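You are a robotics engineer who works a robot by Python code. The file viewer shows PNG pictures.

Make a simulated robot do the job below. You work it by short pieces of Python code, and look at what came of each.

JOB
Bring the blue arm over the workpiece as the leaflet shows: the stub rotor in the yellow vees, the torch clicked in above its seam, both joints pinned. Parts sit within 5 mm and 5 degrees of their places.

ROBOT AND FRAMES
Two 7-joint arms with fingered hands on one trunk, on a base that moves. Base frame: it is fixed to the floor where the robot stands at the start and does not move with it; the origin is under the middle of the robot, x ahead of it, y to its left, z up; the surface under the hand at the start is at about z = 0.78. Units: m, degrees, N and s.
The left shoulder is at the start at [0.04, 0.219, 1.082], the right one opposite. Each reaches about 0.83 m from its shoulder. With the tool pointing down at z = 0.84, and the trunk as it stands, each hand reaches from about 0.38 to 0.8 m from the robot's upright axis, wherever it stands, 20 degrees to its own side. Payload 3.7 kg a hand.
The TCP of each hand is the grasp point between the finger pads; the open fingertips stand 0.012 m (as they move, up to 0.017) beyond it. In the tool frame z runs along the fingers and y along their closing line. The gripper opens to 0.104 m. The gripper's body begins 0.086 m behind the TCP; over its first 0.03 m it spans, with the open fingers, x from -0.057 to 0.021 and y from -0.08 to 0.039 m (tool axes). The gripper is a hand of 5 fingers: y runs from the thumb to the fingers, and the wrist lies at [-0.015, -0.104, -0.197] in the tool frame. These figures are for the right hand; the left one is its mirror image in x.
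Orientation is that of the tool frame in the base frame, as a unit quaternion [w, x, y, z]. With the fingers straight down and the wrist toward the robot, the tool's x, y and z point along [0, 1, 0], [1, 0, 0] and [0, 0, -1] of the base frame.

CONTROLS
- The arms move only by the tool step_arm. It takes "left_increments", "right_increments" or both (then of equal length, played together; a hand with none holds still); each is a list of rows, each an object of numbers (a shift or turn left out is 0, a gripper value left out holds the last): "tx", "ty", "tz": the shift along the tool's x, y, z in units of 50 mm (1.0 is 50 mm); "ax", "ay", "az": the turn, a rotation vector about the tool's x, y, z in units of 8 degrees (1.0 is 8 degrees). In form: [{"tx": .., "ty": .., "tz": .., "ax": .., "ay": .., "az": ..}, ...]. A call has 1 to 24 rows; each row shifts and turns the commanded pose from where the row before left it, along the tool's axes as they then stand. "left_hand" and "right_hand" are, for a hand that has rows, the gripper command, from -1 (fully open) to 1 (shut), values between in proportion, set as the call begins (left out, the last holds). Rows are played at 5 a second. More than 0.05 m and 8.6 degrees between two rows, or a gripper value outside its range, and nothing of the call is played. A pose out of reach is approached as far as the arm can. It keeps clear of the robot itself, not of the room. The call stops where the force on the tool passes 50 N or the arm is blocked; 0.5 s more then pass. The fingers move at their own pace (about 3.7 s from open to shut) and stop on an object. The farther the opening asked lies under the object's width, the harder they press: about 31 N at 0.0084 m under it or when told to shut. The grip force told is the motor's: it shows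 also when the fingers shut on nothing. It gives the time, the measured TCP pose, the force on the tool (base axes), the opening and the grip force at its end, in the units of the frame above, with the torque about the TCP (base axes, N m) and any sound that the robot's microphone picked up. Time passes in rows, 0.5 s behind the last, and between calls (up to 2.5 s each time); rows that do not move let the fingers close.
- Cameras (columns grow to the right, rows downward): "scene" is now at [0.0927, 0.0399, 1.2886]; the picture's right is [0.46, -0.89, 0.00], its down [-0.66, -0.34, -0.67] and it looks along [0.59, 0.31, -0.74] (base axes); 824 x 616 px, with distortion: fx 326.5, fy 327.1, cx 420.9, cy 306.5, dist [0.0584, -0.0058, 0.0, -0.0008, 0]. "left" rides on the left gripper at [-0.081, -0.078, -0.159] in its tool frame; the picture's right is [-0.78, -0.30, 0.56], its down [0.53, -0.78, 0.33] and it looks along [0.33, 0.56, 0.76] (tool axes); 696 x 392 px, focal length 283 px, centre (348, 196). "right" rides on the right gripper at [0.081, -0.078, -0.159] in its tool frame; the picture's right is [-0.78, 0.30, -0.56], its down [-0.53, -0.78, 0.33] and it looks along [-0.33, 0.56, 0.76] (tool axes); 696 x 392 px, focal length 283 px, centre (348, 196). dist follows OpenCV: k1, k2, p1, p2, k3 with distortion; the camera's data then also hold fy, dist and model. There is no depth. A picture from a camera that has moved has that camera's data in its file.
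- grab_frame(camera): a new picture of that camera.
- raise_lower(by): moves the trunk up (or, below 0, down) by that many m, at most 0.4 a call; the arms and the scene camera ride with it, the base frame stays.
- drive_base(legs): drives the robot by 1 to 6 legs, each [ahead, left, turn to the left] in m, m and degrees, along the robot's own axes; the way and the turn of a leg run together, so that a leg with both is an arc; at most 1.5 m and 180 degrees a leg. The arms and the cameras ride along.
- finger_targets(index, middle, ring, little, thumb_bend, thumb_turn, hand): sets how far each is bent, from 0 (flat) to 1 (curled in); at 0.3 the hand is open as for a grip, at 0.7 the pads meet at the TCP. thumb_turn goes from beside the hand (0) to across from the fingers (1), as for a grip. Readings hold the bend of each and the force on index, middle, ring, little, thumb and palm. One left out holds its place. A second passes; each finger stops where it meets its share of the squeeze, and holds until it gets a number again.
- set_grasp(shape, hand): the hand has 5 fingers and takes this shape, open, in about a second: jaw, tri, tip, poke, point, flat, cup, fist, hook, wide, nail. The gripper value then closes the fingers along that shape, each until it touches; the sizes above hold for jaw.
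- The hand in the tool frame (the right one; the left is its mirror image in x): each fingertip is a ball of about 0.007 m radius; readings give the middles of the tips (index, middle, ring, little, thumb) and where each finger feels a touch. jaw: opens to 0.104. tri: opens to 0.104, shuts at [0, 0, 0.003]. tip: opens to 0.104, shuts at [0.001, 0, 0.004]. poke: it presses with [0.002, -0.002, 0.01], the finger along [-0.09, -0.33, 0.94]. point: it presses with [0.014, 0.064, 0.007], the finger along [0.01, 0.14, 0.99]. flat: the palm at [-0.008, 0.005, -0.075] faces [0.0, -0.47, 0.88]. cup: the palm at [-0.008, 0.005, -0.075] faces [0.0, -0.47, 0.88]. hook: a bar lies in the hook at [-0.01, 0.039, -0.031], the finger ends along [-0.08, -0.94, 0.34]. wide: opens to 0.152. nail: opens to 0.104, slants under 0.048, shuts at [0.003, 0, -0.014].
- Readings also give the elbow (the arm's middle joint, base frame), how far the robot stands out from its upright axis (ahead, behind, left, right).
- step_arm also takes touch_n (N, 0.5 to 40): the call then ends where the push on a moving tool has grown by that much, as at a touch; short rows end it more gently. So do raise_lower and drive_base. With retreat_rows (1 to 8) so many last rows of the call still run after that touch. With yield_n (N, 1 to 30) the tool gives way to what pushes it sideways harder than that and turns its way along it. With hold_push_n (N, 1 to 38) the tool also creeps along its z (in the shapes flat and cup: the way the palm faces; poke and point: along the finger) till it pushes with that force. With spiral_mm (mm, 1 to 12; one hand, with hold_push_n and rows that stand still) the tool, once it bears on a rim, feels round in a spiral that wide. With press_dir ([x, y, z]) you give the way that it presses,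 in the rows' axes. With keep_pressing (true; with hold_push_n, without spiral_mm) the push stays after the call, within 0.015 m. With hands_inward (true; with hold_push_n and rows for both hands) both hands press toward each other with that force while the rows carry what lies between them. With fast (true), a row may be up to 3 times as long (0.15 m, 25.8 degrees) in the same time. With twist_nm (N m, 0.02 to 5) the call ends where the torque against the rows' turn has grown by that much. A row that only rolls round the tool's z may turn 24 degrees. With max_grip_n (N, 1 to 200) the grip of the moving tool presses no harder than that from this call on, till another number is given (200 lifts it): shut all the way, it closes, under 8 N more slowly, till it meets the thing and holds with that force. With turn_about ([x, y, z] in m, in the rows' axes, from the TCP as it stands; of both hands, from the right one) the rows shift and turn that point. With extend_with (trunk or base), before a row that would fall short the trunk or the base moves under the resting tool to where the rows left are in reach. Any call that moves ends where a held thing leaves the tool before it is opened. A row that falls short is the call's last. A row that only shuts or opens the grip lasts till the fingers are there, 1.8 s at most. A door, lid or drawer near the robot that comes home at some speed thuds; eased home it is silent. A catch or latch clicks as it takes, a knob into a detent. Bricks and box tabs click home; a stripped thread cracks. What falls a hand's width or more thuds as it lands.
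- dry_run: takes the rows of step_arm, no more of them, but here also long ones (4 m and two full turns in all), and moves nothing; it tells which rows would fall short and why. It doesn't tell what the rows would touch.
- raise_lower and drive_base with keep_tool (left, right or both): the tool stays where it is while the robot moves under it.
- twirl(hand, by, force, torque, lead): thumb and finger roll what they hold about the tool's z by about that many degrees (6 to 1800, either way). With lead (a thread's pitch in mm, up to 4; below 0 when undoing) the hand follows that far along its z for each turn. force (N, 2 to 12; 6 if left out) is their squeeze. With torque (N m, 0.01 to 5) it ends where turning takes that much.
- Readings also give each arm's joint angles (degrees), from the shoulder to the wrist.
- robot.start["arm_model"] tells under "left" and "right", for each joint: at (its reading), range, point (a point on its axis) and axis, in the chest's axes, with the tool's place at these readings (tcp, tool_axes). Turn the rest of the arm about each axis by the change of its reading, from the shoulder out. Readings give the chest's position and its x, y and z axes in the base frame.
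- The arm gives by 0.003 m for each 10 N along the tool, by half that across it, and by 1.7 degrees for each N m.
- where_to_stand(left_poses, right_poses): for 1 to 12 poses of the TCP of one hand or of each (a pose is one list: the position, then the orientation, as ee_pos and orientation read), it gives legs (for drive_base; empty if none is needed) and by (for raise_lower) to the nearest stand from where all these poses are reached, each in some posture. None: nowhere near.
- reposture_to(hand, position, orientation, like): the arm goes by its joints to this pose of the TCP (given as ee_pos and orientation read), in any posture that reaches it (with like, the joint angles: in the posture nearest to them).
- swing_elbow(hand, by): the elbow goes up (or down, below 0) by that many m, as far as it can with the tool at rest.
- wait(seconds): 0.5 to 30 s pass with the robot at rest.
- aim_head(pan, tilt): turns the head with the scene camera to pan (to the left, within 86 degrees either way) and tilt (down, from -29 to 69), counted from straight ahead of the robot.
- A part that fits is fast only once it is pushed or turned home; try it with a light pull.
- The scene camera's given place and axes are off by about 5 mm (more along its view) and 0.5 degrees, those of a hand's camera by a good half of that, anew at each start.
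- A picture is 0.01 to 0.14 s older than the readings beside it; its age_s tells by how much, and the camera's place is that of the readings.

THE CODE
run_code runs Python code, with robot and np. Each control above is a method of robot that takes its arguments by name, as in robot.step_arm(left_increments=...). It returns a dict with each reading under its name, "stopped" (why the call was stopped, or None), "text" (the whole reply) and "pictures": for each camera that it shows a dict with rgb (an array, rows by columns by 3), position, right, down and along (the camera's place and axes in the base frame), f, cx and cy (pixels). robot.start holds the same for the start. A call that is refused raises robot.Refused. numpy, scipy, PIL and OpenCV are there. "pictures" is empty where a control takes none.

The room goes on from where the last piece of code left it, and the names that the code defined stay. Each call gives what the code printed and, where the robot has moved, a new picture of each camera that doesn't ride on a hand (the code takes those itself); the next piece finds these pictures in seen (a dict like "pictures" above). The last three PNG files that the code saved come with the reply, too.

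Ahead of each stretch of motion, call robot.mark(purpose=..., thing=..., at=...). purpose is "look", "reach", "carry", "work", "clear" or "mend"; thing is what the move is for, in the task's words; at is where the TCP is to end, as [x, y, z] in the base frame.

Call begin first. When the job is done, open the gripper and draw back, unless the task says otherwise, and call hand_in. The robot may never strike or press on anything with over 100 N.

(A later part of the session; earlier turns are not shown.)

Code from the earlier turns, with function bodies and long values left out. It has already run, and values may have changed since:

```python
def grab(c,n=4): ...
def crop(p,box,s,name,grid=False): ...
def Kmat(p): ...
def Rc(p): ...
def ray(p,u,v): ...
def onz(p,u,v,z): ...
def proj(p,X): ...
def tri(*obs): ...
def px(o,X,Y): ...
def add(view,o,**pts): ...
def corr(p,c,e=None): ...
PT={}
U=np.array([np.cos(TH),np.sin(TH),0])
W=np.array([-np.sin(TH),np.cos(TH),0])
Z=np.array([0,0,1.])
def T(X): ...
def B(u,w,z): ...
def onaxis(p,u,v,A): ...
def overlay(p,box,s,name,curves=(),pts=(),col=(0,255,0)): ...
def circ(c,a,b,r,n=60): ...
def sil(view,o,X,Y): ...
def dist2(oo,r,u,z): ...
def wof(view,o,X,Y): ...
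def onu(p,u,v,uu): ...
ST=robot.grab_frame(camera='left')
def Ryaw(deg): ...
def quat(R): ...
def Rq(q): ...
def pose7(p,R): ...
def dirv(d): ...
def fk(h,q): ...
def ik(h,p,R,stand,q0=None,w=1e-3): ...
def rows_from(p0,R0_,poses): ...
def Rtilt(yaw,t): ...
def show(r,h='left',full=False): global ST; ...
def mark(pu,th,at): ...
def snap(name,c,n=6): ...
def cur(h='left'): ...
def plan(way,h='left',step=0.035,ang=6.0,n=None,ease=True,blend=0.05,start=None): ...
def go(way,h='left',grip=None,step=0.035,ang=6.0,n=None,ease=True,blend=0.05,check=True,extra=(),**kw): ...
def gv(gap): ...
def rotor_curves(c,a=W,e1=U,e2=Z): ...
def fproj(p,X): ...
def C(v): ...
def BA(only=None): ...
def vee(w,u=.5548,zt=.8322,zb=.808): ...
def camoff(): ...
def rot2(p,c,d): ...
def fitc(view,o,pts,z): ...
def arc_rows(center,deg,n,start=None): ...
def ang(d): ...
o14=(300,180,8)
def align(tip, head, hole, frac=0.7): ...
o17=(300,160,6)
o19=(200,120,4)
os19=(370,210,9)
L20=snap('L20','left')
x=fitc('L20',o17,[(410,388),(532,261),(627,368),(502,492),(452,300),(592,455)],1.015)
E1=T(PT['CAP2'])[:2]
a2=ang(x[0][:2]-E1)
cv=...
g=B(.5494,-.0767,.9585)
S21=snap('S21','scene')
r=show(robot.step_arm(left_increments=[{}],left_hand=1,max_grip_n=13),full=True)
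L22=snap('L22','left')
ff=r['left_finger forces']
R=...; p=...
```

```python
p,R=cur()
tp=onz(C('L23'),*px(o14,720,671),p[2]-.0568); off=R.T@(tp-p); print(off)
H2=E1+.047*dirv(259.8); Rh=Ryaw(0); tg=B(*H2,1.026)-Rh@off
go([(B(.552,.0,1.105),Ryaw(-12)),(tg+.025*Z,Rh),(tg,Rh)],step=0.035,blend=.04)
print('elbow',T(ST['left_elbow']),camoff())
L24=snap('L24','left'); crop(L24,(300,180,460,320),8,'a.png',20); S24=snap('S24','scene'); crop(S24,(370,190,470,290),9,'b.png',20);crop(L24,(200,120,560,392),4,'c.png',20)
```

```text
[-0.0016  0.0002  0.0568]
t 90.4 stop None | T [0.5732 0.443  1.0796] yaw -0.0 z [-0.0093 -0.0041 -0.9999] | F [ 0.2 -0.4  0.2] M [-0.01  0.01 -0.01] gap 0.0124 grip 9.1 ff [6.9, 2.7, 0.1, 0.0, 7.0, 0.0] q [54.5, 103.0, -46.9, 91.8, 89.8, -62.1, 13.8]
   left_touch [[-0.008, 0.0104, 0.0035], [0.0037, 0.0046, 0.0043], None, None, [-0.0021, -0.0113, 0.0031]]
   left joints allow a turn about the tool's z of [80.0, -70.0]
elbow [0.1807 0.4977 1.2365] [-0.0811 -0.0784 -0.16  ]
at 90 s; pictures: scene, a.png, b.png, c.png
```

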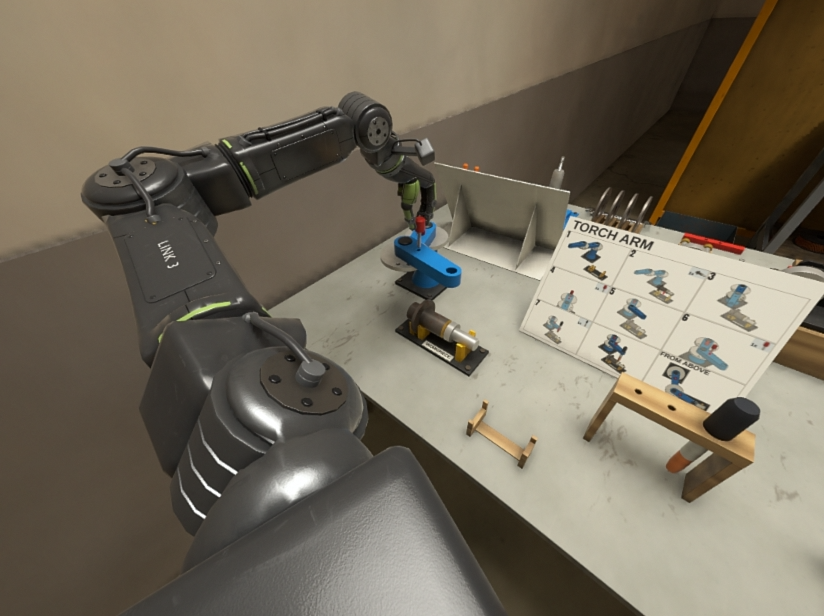

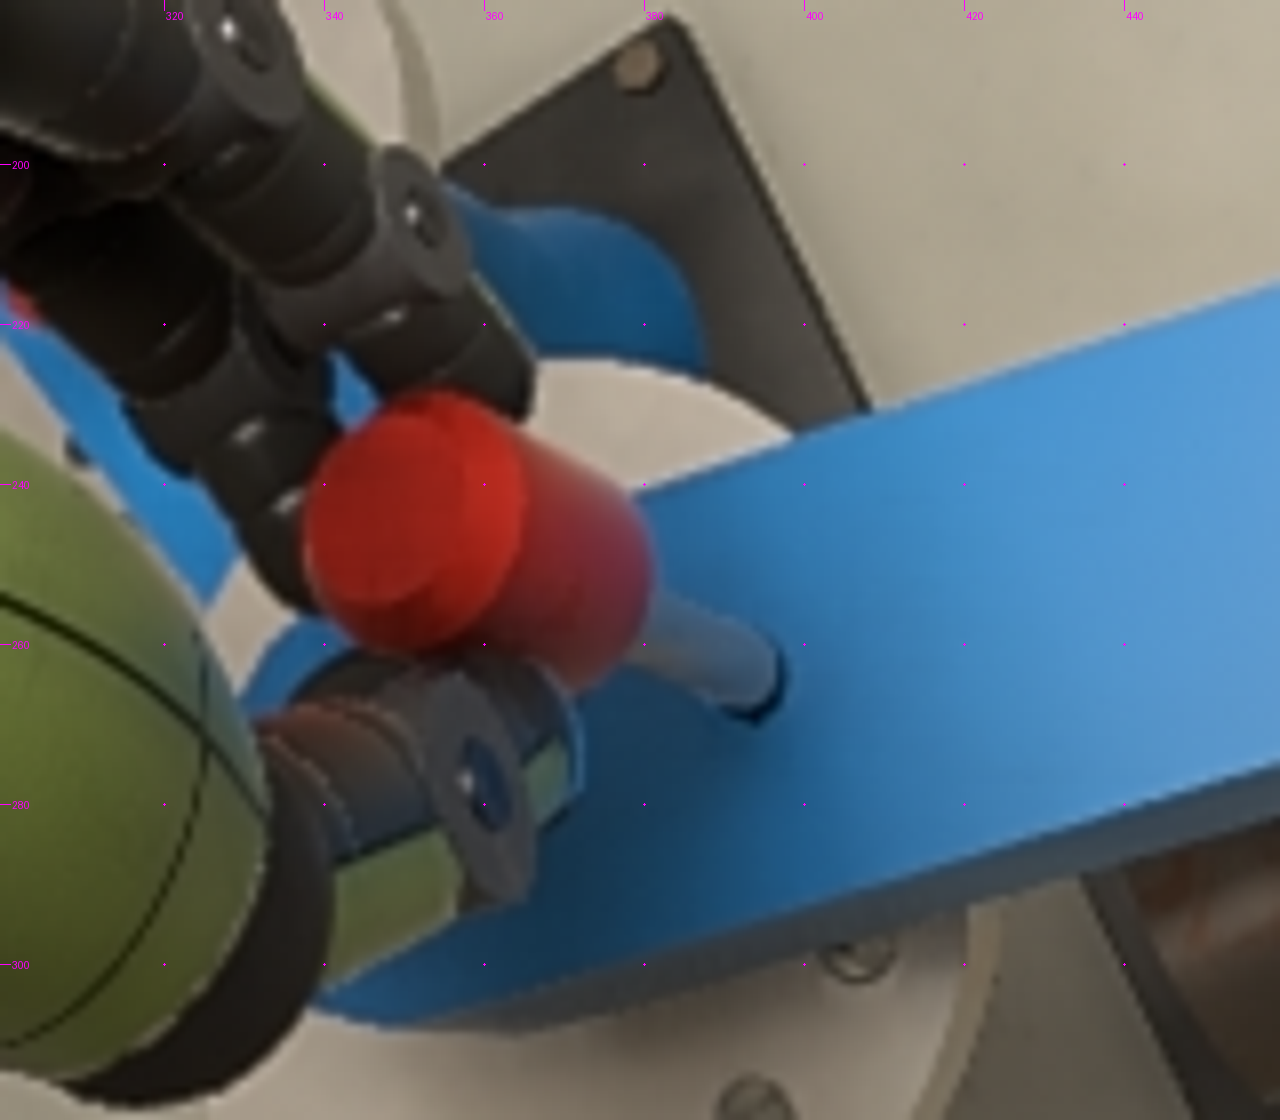

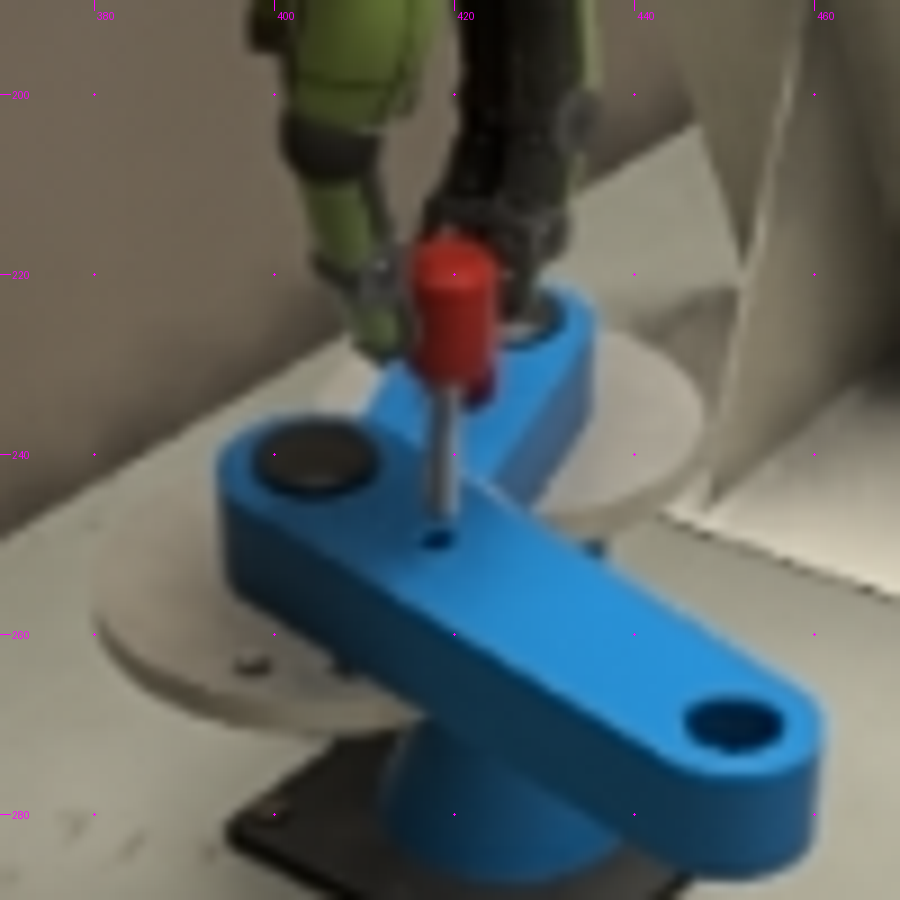

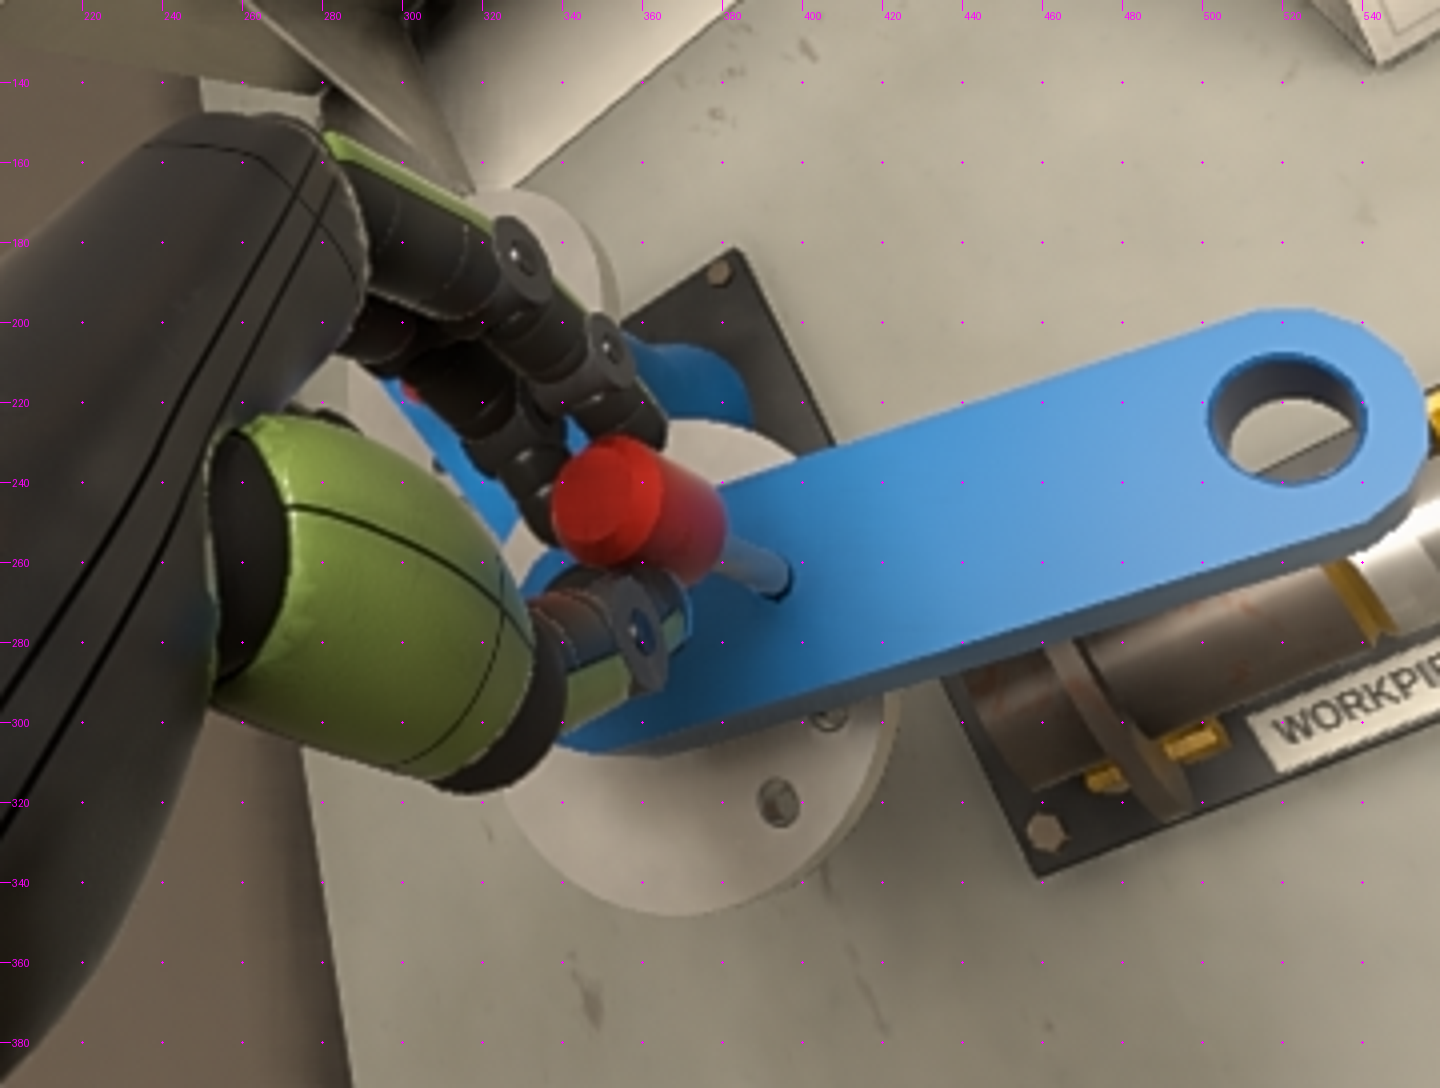

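```python
os24=(370,190,9)
add('L24',o19,THb=(1287,418),bNL=(1046,832),aFR=(718,273),E_h0b=(779,802),labNL=(1280,774),labFL=(1244,711),lBL=(1379,68))
add('L24',o14,H2b=(749,680),p2tip=(740,663),p2head=(386,510))
add('S24',os24,THb=(733,724),H2b=(436,539),CAP2=(315,454),E_h0b=(253,667),p2tip=(439,513),p2head=(456,257))
BA(['THb','H2b','CAP2','E_h0b','p2tip','p2head'])
p,R=cur()
print(T(onz(C('L24'),*px(o14,740,663),p[2]-.0568)),T(onz(C('L24'),*px(o14,386,510),p[2]+.0102)),T(onz(C('L24'),*px(o14,749,680),1.015)))
```

```text
CAP2 [0.5805 0.4875 1.0183] {'L11': 0.0, 'S15': 0.1, 'S20': 0.1, 'S24': 0.1}
E_h0b [0.5368 0.473  0.9829] {'L20': 0.1, 'S20': 0.2, 'L24': 0.2, 'S24': 0.1}
THb [0.5545 0.3401 1.0141] {'L20': 0.1, 'S20': 0.0, 'L24': 0.1, 'S24': 0.3}
H2b [0.5723 0.4418 1.015 ] {'S20': 0.2, 'L24': 0.1, 'S24': 0.0}
p2tip [0.5714 0.4389 1.0237] {'L24': 0.1, 'S24': 0.4}
p2head [0.5747 0.4388 1.0897] {'L24': 0.2, 'S24': 0.8}
{'scene': array([ 0.0012, -0.0005,  0.0008,  0.0021, -0.007 ,  0.002 ]), 'left': array([-0.0004, -0.0026, -0.0045, -0.0005,  0.0035, -0.0046]), 'right': array([ 0.0017, -0.0016, -0.0013, -0.0023,  0.0031, -0.0022])}
[0.5718 0.4391 1.0228] [0.5745 0.4389 1.0898] [0.5723 0.4417 1.015 ]
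at 90 s; pictures: none, as the robot has not moved
```

```python
p2,R2_=align(B(.5716,.439,1.0233),B(.5746,.4388,1.0897),B(.5723,.4417,0),0.9)
rows=plan([(p2-0.001*Z,R2_)],n=2,ease=False)+plan([(p2-0.052*Z,R2_)],step=0.005,start=(p2-0.001*Z,R2_))
r=show(robot.step_arm(left_increments=rows,touch_n=4.5))
L25=snap('L25','left'); crop(L25,(300,180,460,320),8,'a.png',20); S25=snap('S25','scene'); crop(S25,(370,190,470,290),9,'b.png',20)
```

```text
t 94.2 stop stopped in row 15 (left hand): the force on the tool changed by as much as was asked; the commanded pose now lies on the row's line, as far along as the tool got | T [0.5732 0.4466 1.031 ] yaw -0.0 z [ 0.0351 -0.0047 -0.9994] | F [1.  1.  1.5] M [ 0.01 -0.   -0.01] gap 0.0107 grip 12.4 ff [9.8, 4.7, 0.1, 0.0, 10.9, 0.0] q [53.0, 105.7, -57.2, 95.0, 89.5, -48.0, 15.7]
   left_touch [[-0.0079, 0.0096, 0.0041], [0.0037, 0.005, 0.0043], None, None, [-0.0017, -0.0114, 0.0024]]
   left joints allow a turn about the tool's z of [100.0, -90.0]
   stopped in row 15 (left hand) the force on the tool changed by as much as was asked; the commanded pose now lies on the row's line, as far along as the tool got
at 94 s; pictures: scene, a.png, b.png
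```

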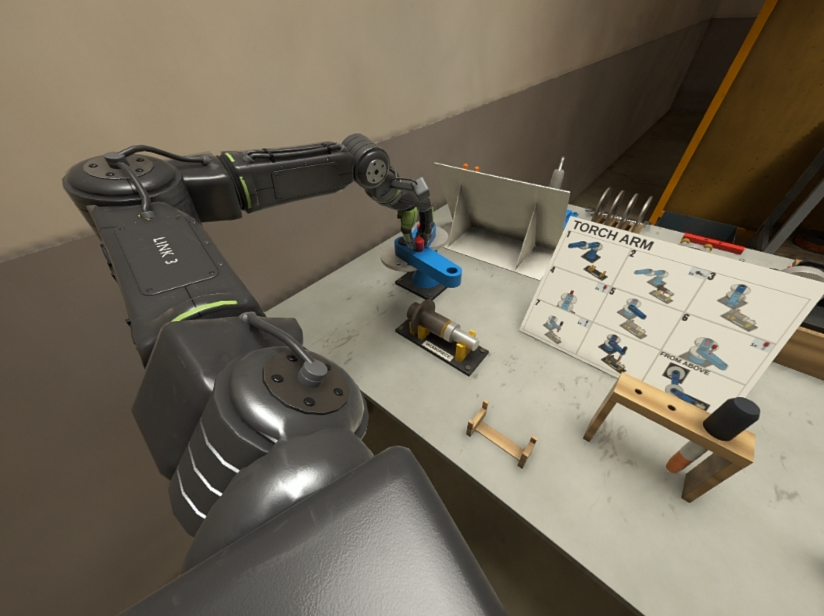

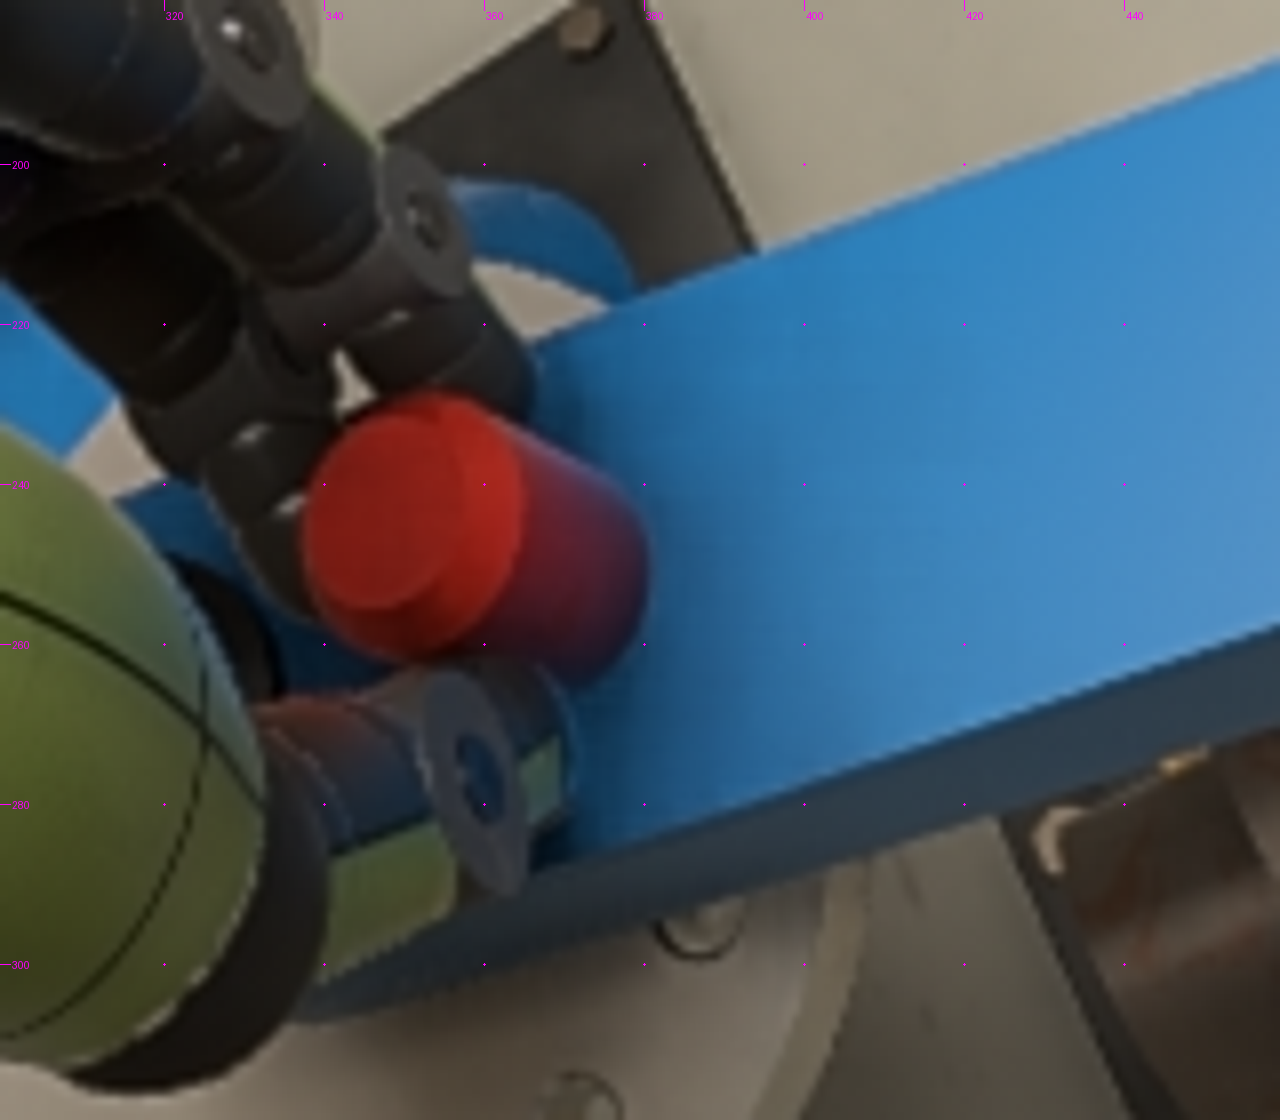

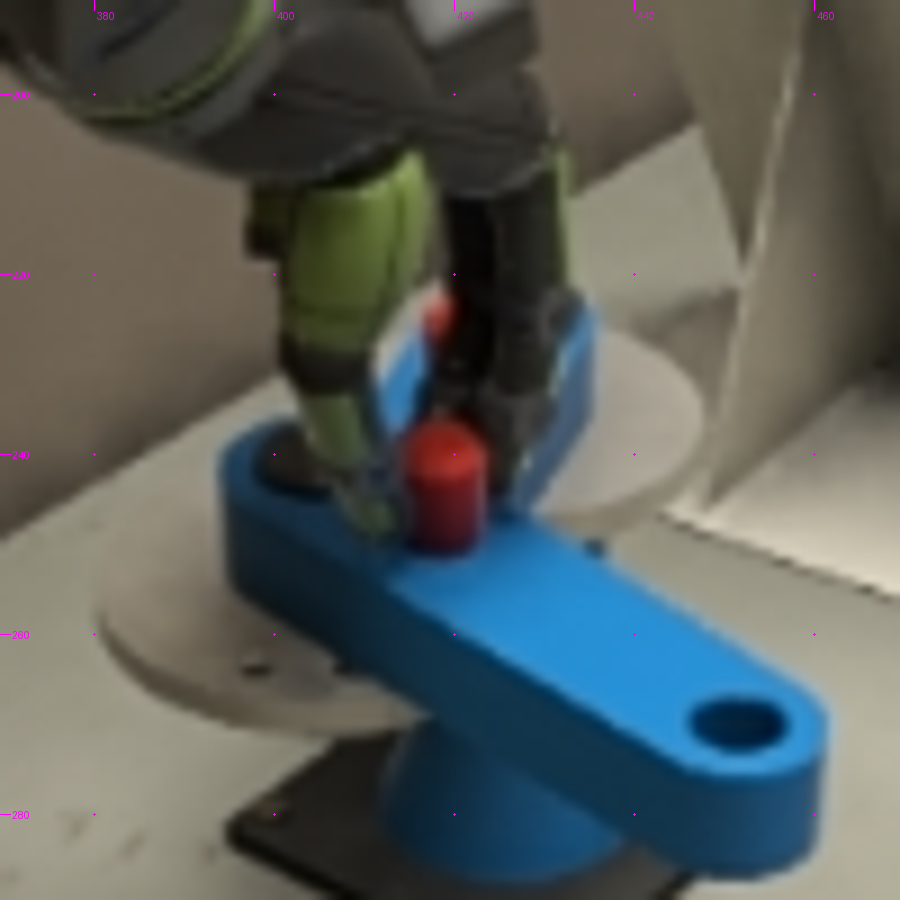

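```python
print('tip',T(onaxis(C('S1'),*px((560,280,5),742,790),PT['torch'])),T(onaxis(C('S1'),*px((560,280,5),718,808),PT['torch'])))
p,R=cur()
mark('clear','second red pin',p+0.045*Z)
show(robot.step_arm(left_increments=[{}],left_hand=gv(0.04)))
g=B(.5487,-.1318,.979); Rg=Ryaw(-18)
mark('reach','torch',g)
go([(p+0.05*Z,R),(B(.5487,-.1318,1.075),Rg),(B(.5487,-.1318,1.02),Rg)],step=0.04,blend=.03,grip=gv(0.06))
print(camoff(),T(ST['left_elbow']))
L26=snap('L26','left')
overlay(C('L26'),(300,150,500,330),6,'a.png',[circ(PT['torch'],U,W,.013)]); S26=snap('S26','scene'); crop(S26,(370,210,490,330),9,'b.png',10)
```

```text
tip [ 0.5485 -0.1319  0.808 ] [ 0.5486 -0.1316  0.796 ]
t 95.7 stop None | T [0.5729 0.446  1.0314] yaw -0.0 z [ 0.0351 -0.0047 -0.9994] | F [ 0.5 -1.3 -0.2] M [-0.02 -0.02  0.  ] gap 0.0389 grip 0.0 ff [0.1, 0.0, 0.1, 0.0, 0.1, 0.0] q [52.9, 105.9, -57.3, 95.3, 89.5, -47.9, 15.9]
   left_mean force [0.39, 0.66, 0.6]
   right_mean force [-0.15, 0.05, -0.07]
   left joints allow a turn about the tool's z of [100.0, -90.0]
t 100.2 stop None | T [ 0.5488 -0.1349  1.021 ] yaw -18.0 z [ 0.0009  0.0027 -1.    ] | F [-0.3 -0.6 -0.1] M [0.05 0.   0.02] gap 0.0601 grip 0.1 ff [0.1, 0.0, 0.0, 0.1, 0.0, 0.0] q [71.9, 20.4, -60.4, 95.3, 39.2, -97.1, 59.3]
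   left joints allow a turn about the tool's z of [130.0, -110.0]
[-0.0819 -0.0785 -0.1583] [0.4203 0.1805 1.1079]
at 100 s; pictures: scene, a.png, b.png
```

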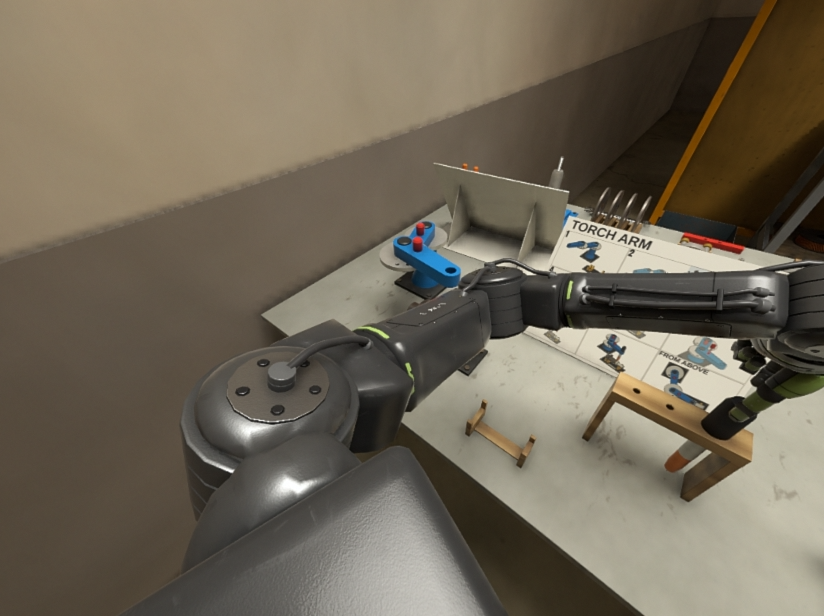

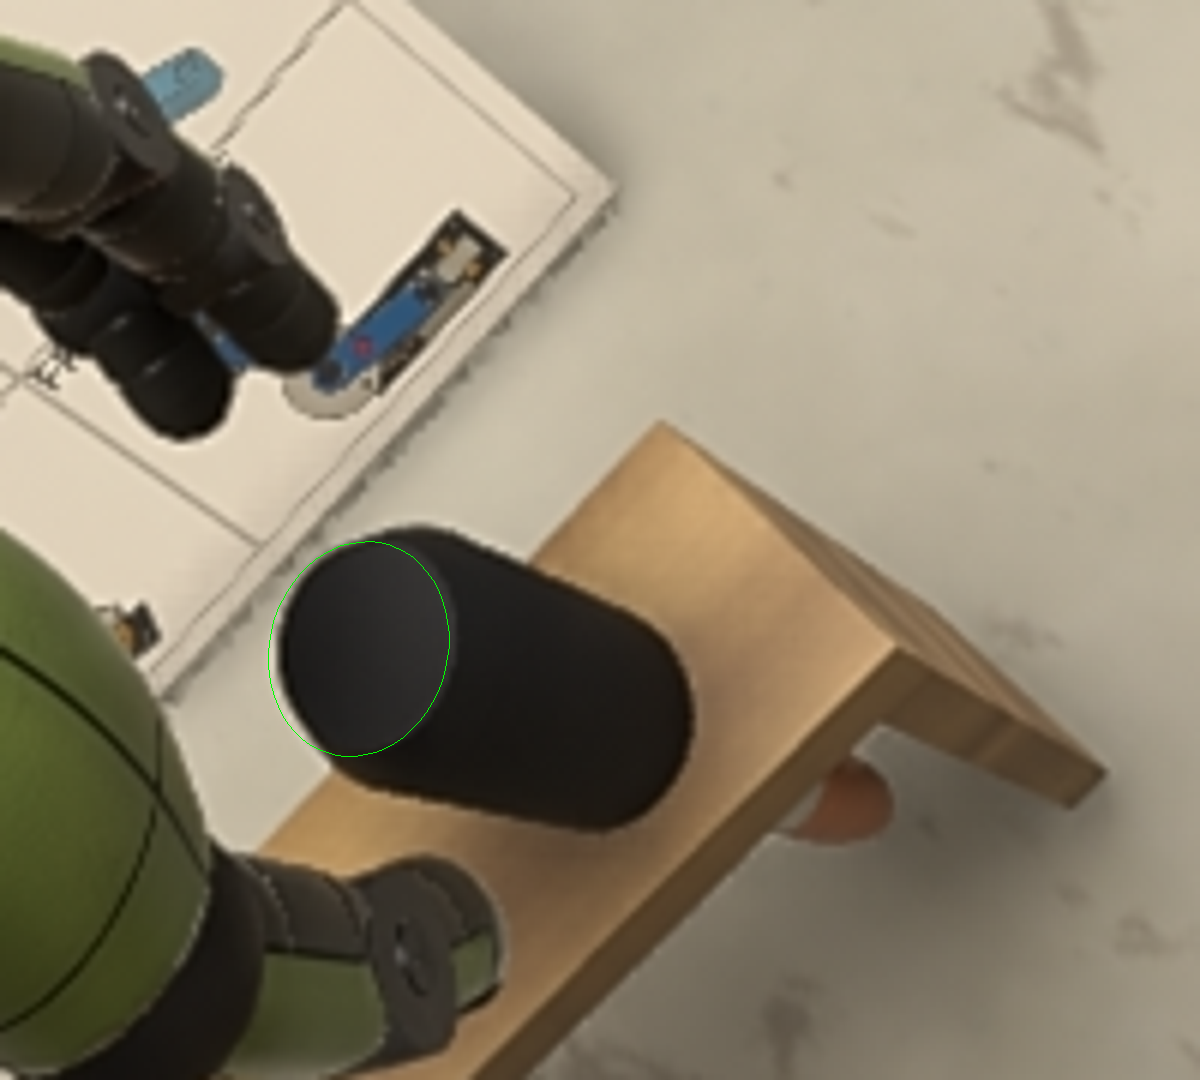

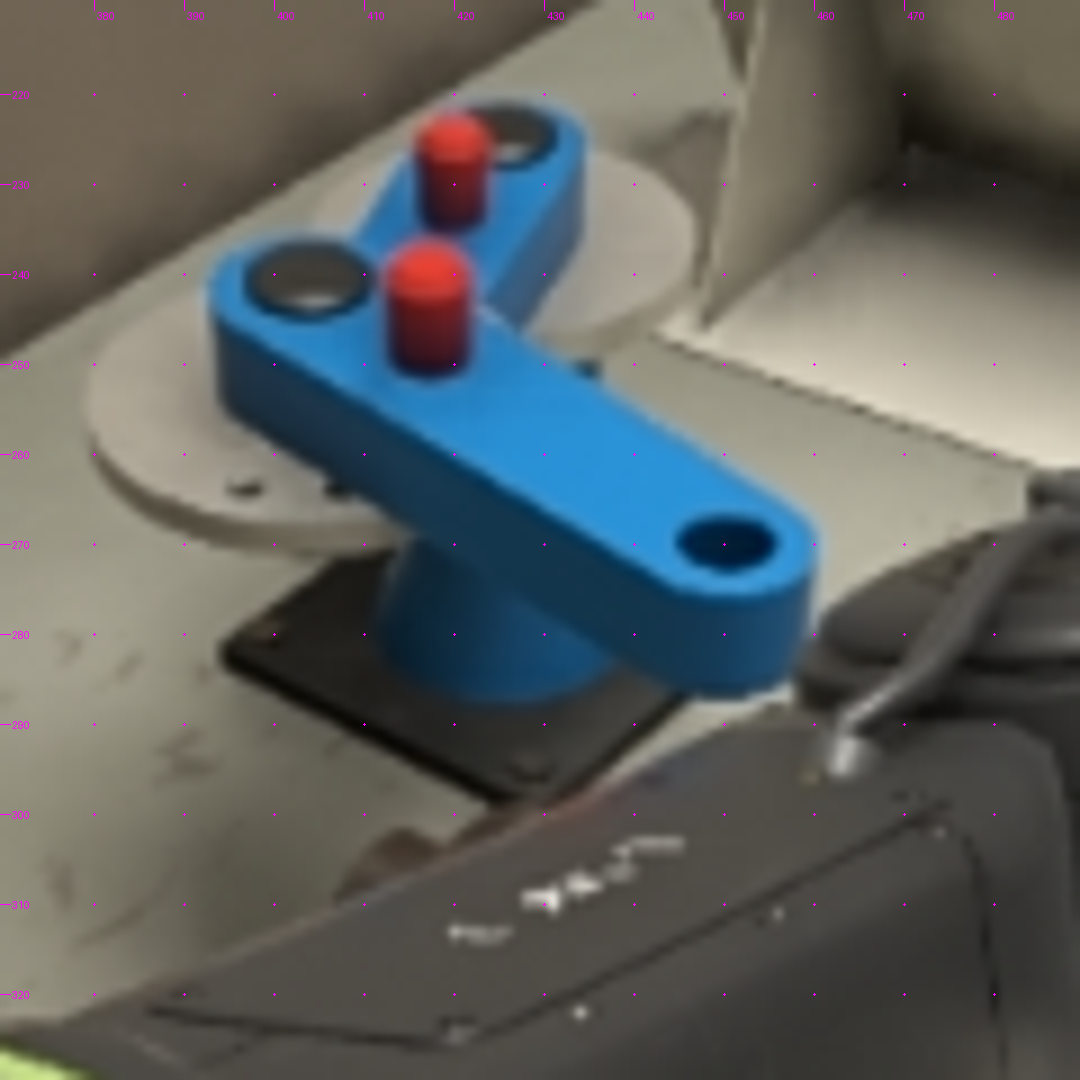

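```python
go([(g-0.0024*W,Rg)],step=0.012,grip=gv(0.05))
p,R=cur(); e=g-p; e[2]=0; print('err',T(e))
rows=rows_from(p,R,[(p+0.7*e,R)]) if np.linalg.norm(e)>0.0016 else []
r=show(robot.step_arm(left_increments=rows+[{}],left_hand=1,max_grip_n=200),full=True)
L27=snap('L27','left'); crop(L27,(280,160,480,340),6,'a.png',20)
```

```text
t 102.3 stop None | T [ 0.5493 -0.1306  0.9782] yaw -17.9 z [ 0.0018 -0.0036 -1.    ] | F [-1.2 -0.3  0.1] M [-0.02  0.03 -0.01] gap 0.0507 grip 0.0 ff [0.1, 0.0, 0.0, 0.0, 0.1, 0.0] q [68.0, 22.2, -63.1, 96.1, 36.6, -92.4, 61.1]
   left joints allow a turn about the tool's z of [130.0, -110.0]
err [-0.0006 -0.0012  0.    ]
t 104.0 stop None | T [ 0.5492 -0.1304  0.9779] yaw -17.9 z [ 0.0018 -0.0036 -1.    ] | F [-0.2 -0.   0.5] M [-0.02 -0.02  0.  ] gap 0.0225 grip 23.6 ff [11.1, 7.7, 0.1, 0.0, 20.7, 0.1] q [68.0, 22.2, -63.1, 96.2, 36.6, -92.4, 61.2]
   left_mean force [0.18, 0.08, 0.13]
   left_touch [[-0.0077, 0.0146, 0.0047], [0.0075, 0.0154, 0.0039], None, None, [-0.0001, -0.0165, 0.003]]
   right_mean force [-0.17, 0.19, 0.14]
   left joints allow a turn about the tool's z of [130.0, -110.0]
[[-0.0097, 0.0193, 0.0043], [0.0092, 0.0188, 0.0045], [0.0251, -0.0064, -0.0603], [0.0362, -0.0062, -0.0659], [0.0003, -0.0209, 0.0025]] [0.6, 0.61, 0.98, 0.99, 0.6, 1.0] [0.003, -0.002, 1.1912] [-0.0022, 0.0019, 0.1]
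at 104 s; pictures: scene, a.png
```

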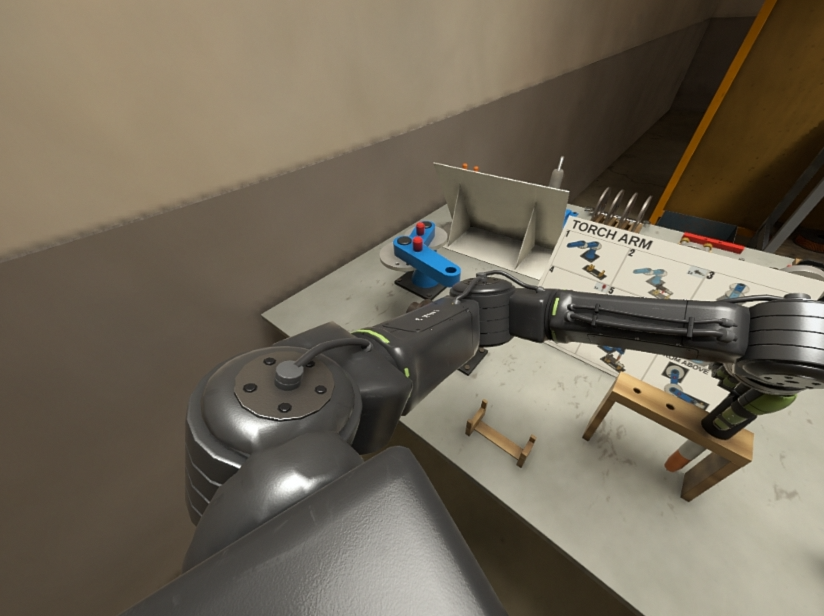

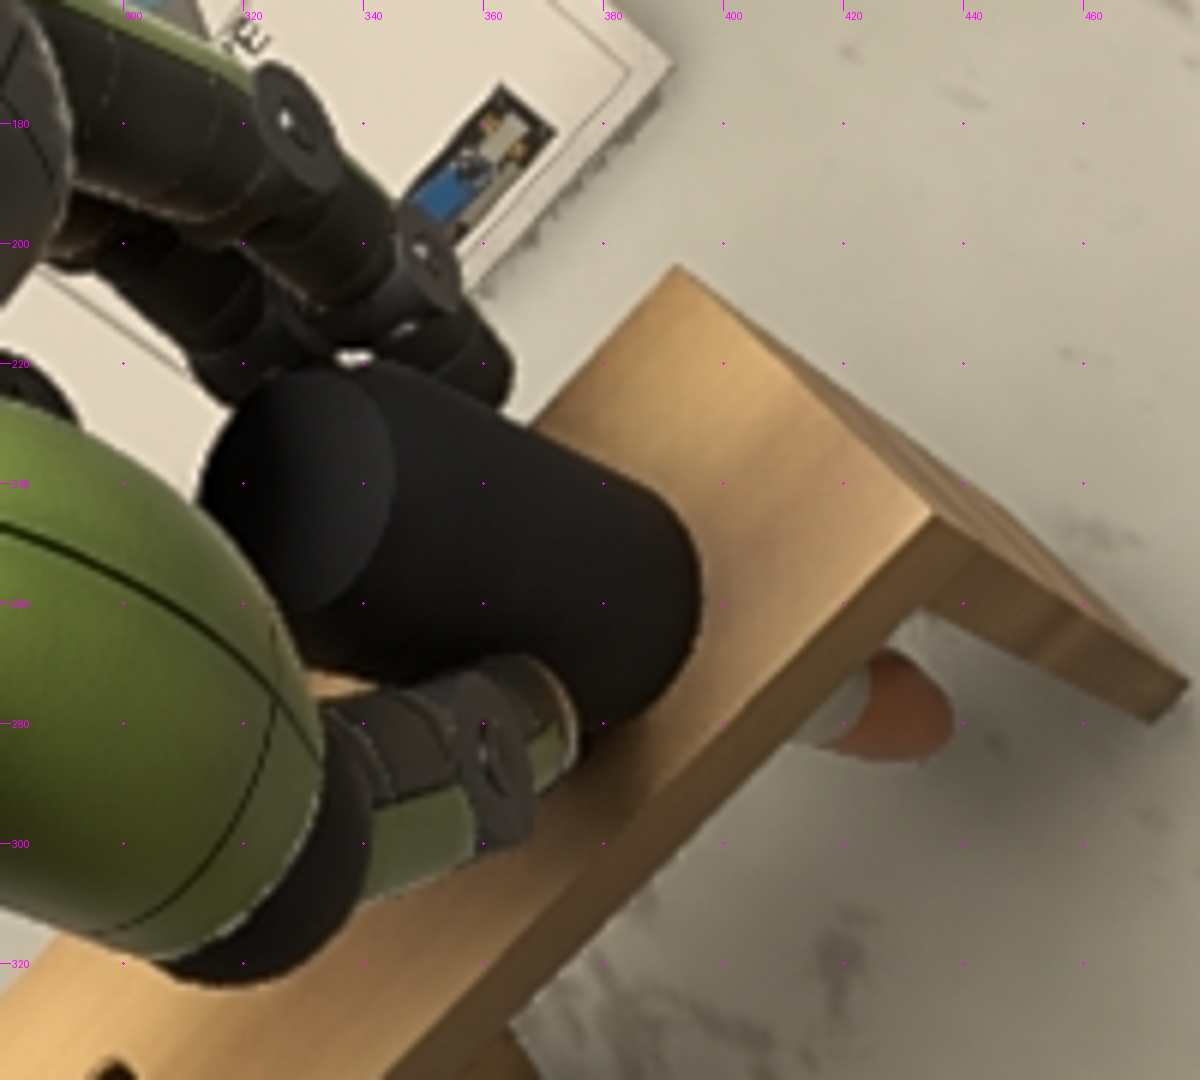

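```python
p,R=cur(); zg=p[2]
mark('carry','torch',B(.555,.34,1.052))
go([(p+0.17*Z,R)],step=0.016)
print(camoff(),T(ST['left_elbow']))
L28=snap('L28','left'); crop(L28,(280,160,480,340),6,'a.png',20); S28=snap('S28','scene'); crop(S28,(680,310,824,470),7,'b.png',20)
print('socket',T(onz(C('S26'),*px(os19,726,543),1.0145)))
```

```text
t 107.1 stop None | T [ 0.5487 -0.1312  1.1494] yaw -17.9 z [ 0.0018 -0.0036 -1.    ] | F [ 0.4  0.1 -3. ] M [ 0.01 -0.01  0.01] gap 0.0207 grip 31.2 ff [19.2, 17.0, 0.0, 0.0, 29.8, 0.0] q [88.3, 18.4, -57.5, 89.2, 51.3, -104.7, 56.6]
   left_touch [[-0.0072, 0.0154, 0.0042], [0.0043, 0.0153, 0.0057], None, None, [-0.0018, -0.0175, 0.0022]]
   left joints allow a turn about the tool's z of [120.0, -90.0]
[-0.0804 -0.0772 -0.1598] [0.4286 0.1705 1.1958]
socket [0.5546 0.3399 1.0145]
at 107 s; pictures: scene, a.png, b.png
```

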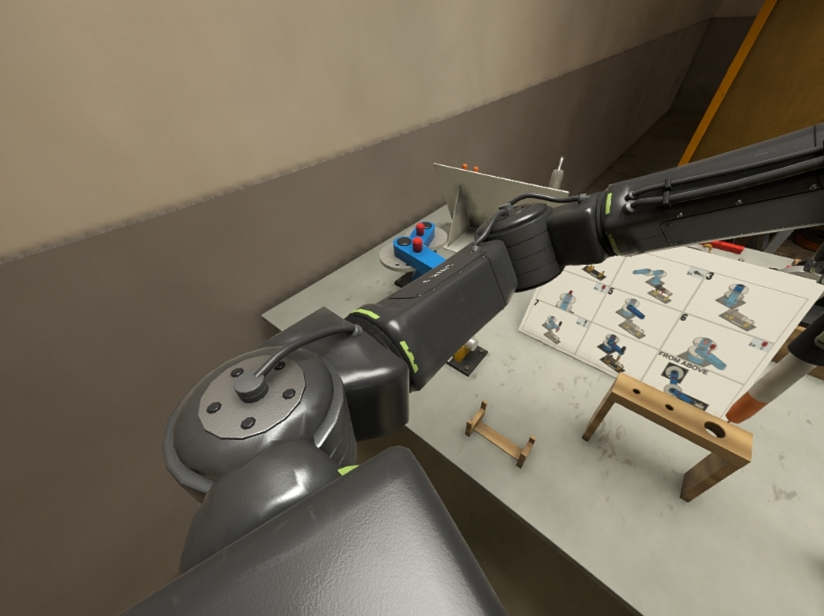

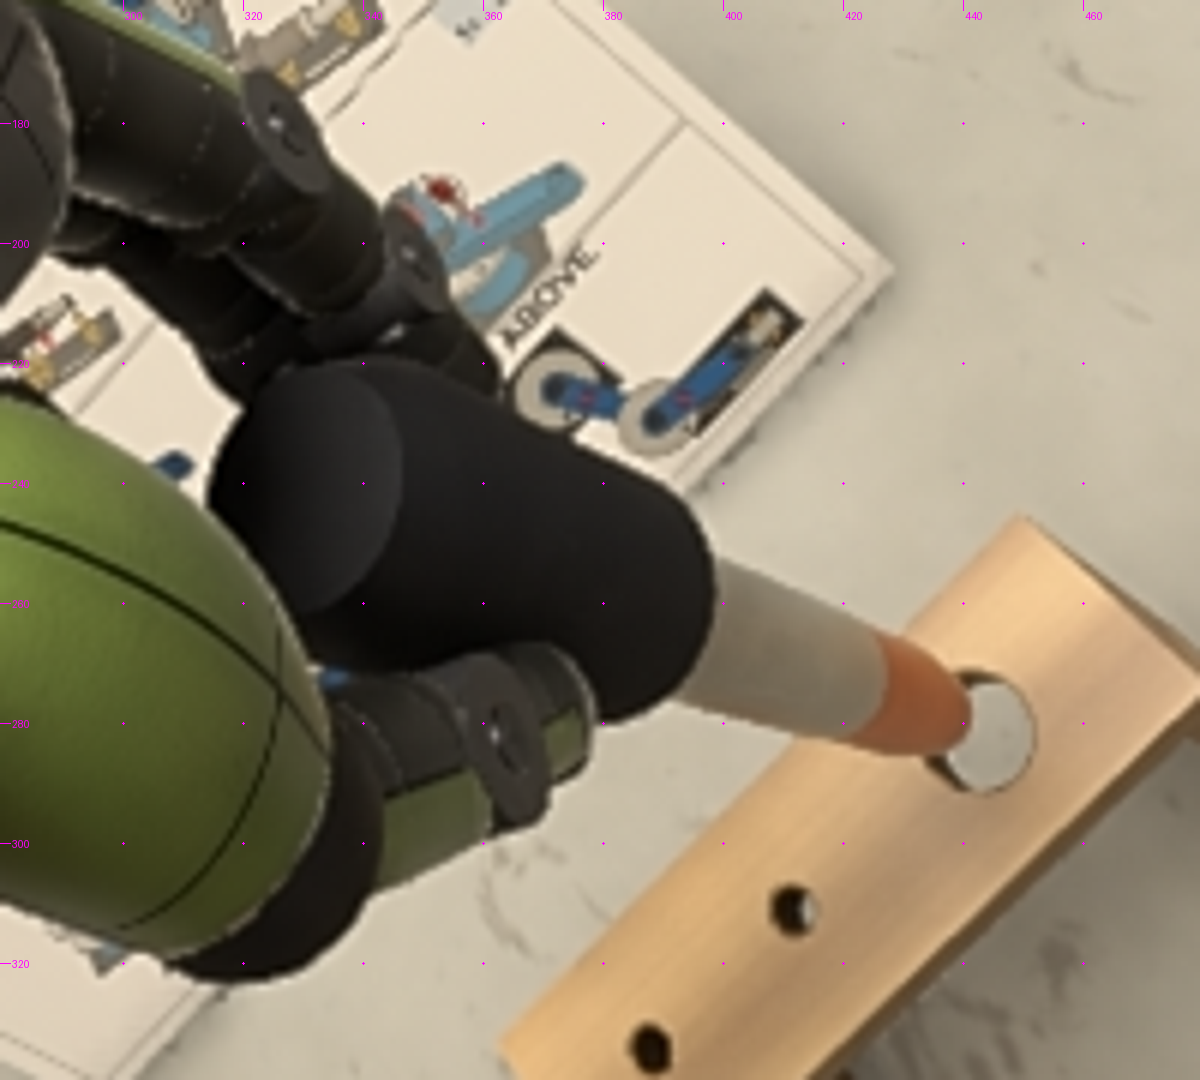

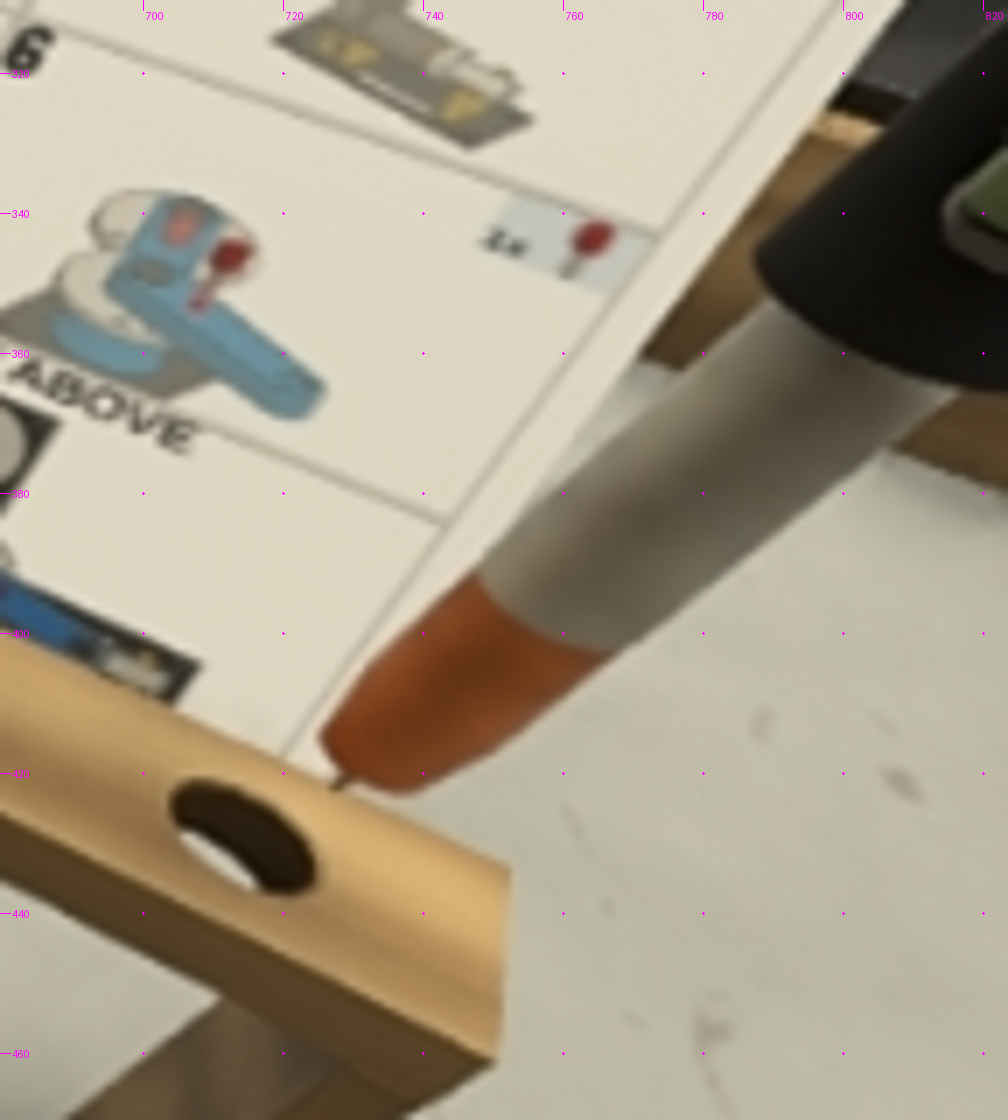

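```python
o28=(280,160,6)
p,R=cur()
tp=onz(C('L28'),*px(o28,937,712),p[2]-.171); off=R.T@(tp-p); print(off, R.T@(onz(C('S28'),*px((680,310,7),372,757),p[2]-.171)-p))
Rh=Ryaw(0); tg=B(.5548,.3399,1.035)-Rh@off
go([(B(.55,.0,1.222),Ryaw(-13)),(tg+.016*Z,Rh),(tg,Rh)],step=0.03,blend=.05)
print('elbow',T(ST['left_elbow']),camoff())
L29=snap('L29','left'); crop(L29,(300,180,500,360),6,'a.png',20); S29=snap('S29','scene'); crop(S29,(390,140,510,300),7,'b.png',20)
```

```text
[-0.0035 -0.0016  0.171 ] [-0.0032 -0.0012  0.171 ]
t 112.0 stop None | T [0.5564 0.3437 1.2045] yaw -0.3 z [-0.001  -0.0056 -1.    ] | F [-1.   0.4 -2.8] M [-0.01  0.01  0.  ] gap 0.0202 grip 30.8 ff [21.1, 21.1, 0.1, 0.0, 31.7, 0.0] q [102.0, 84.5, -61.1, 97.5, 77.3, -98.1, 26.9]
   left_touch [[-0.0059, 0.0159, 0.0032], [0.0056, 0.0147, 0.0055], None, None, [-0.0003, -0.0167, 0.0036]]
   left joints allow a turn about the tool's z of [90.0, -40.0]
elbow [0.2606 0.4723 1.2127] [-0.0811 -0.077  -0.1596]
at 112 s; pictures: scene, a.png, b.png
```

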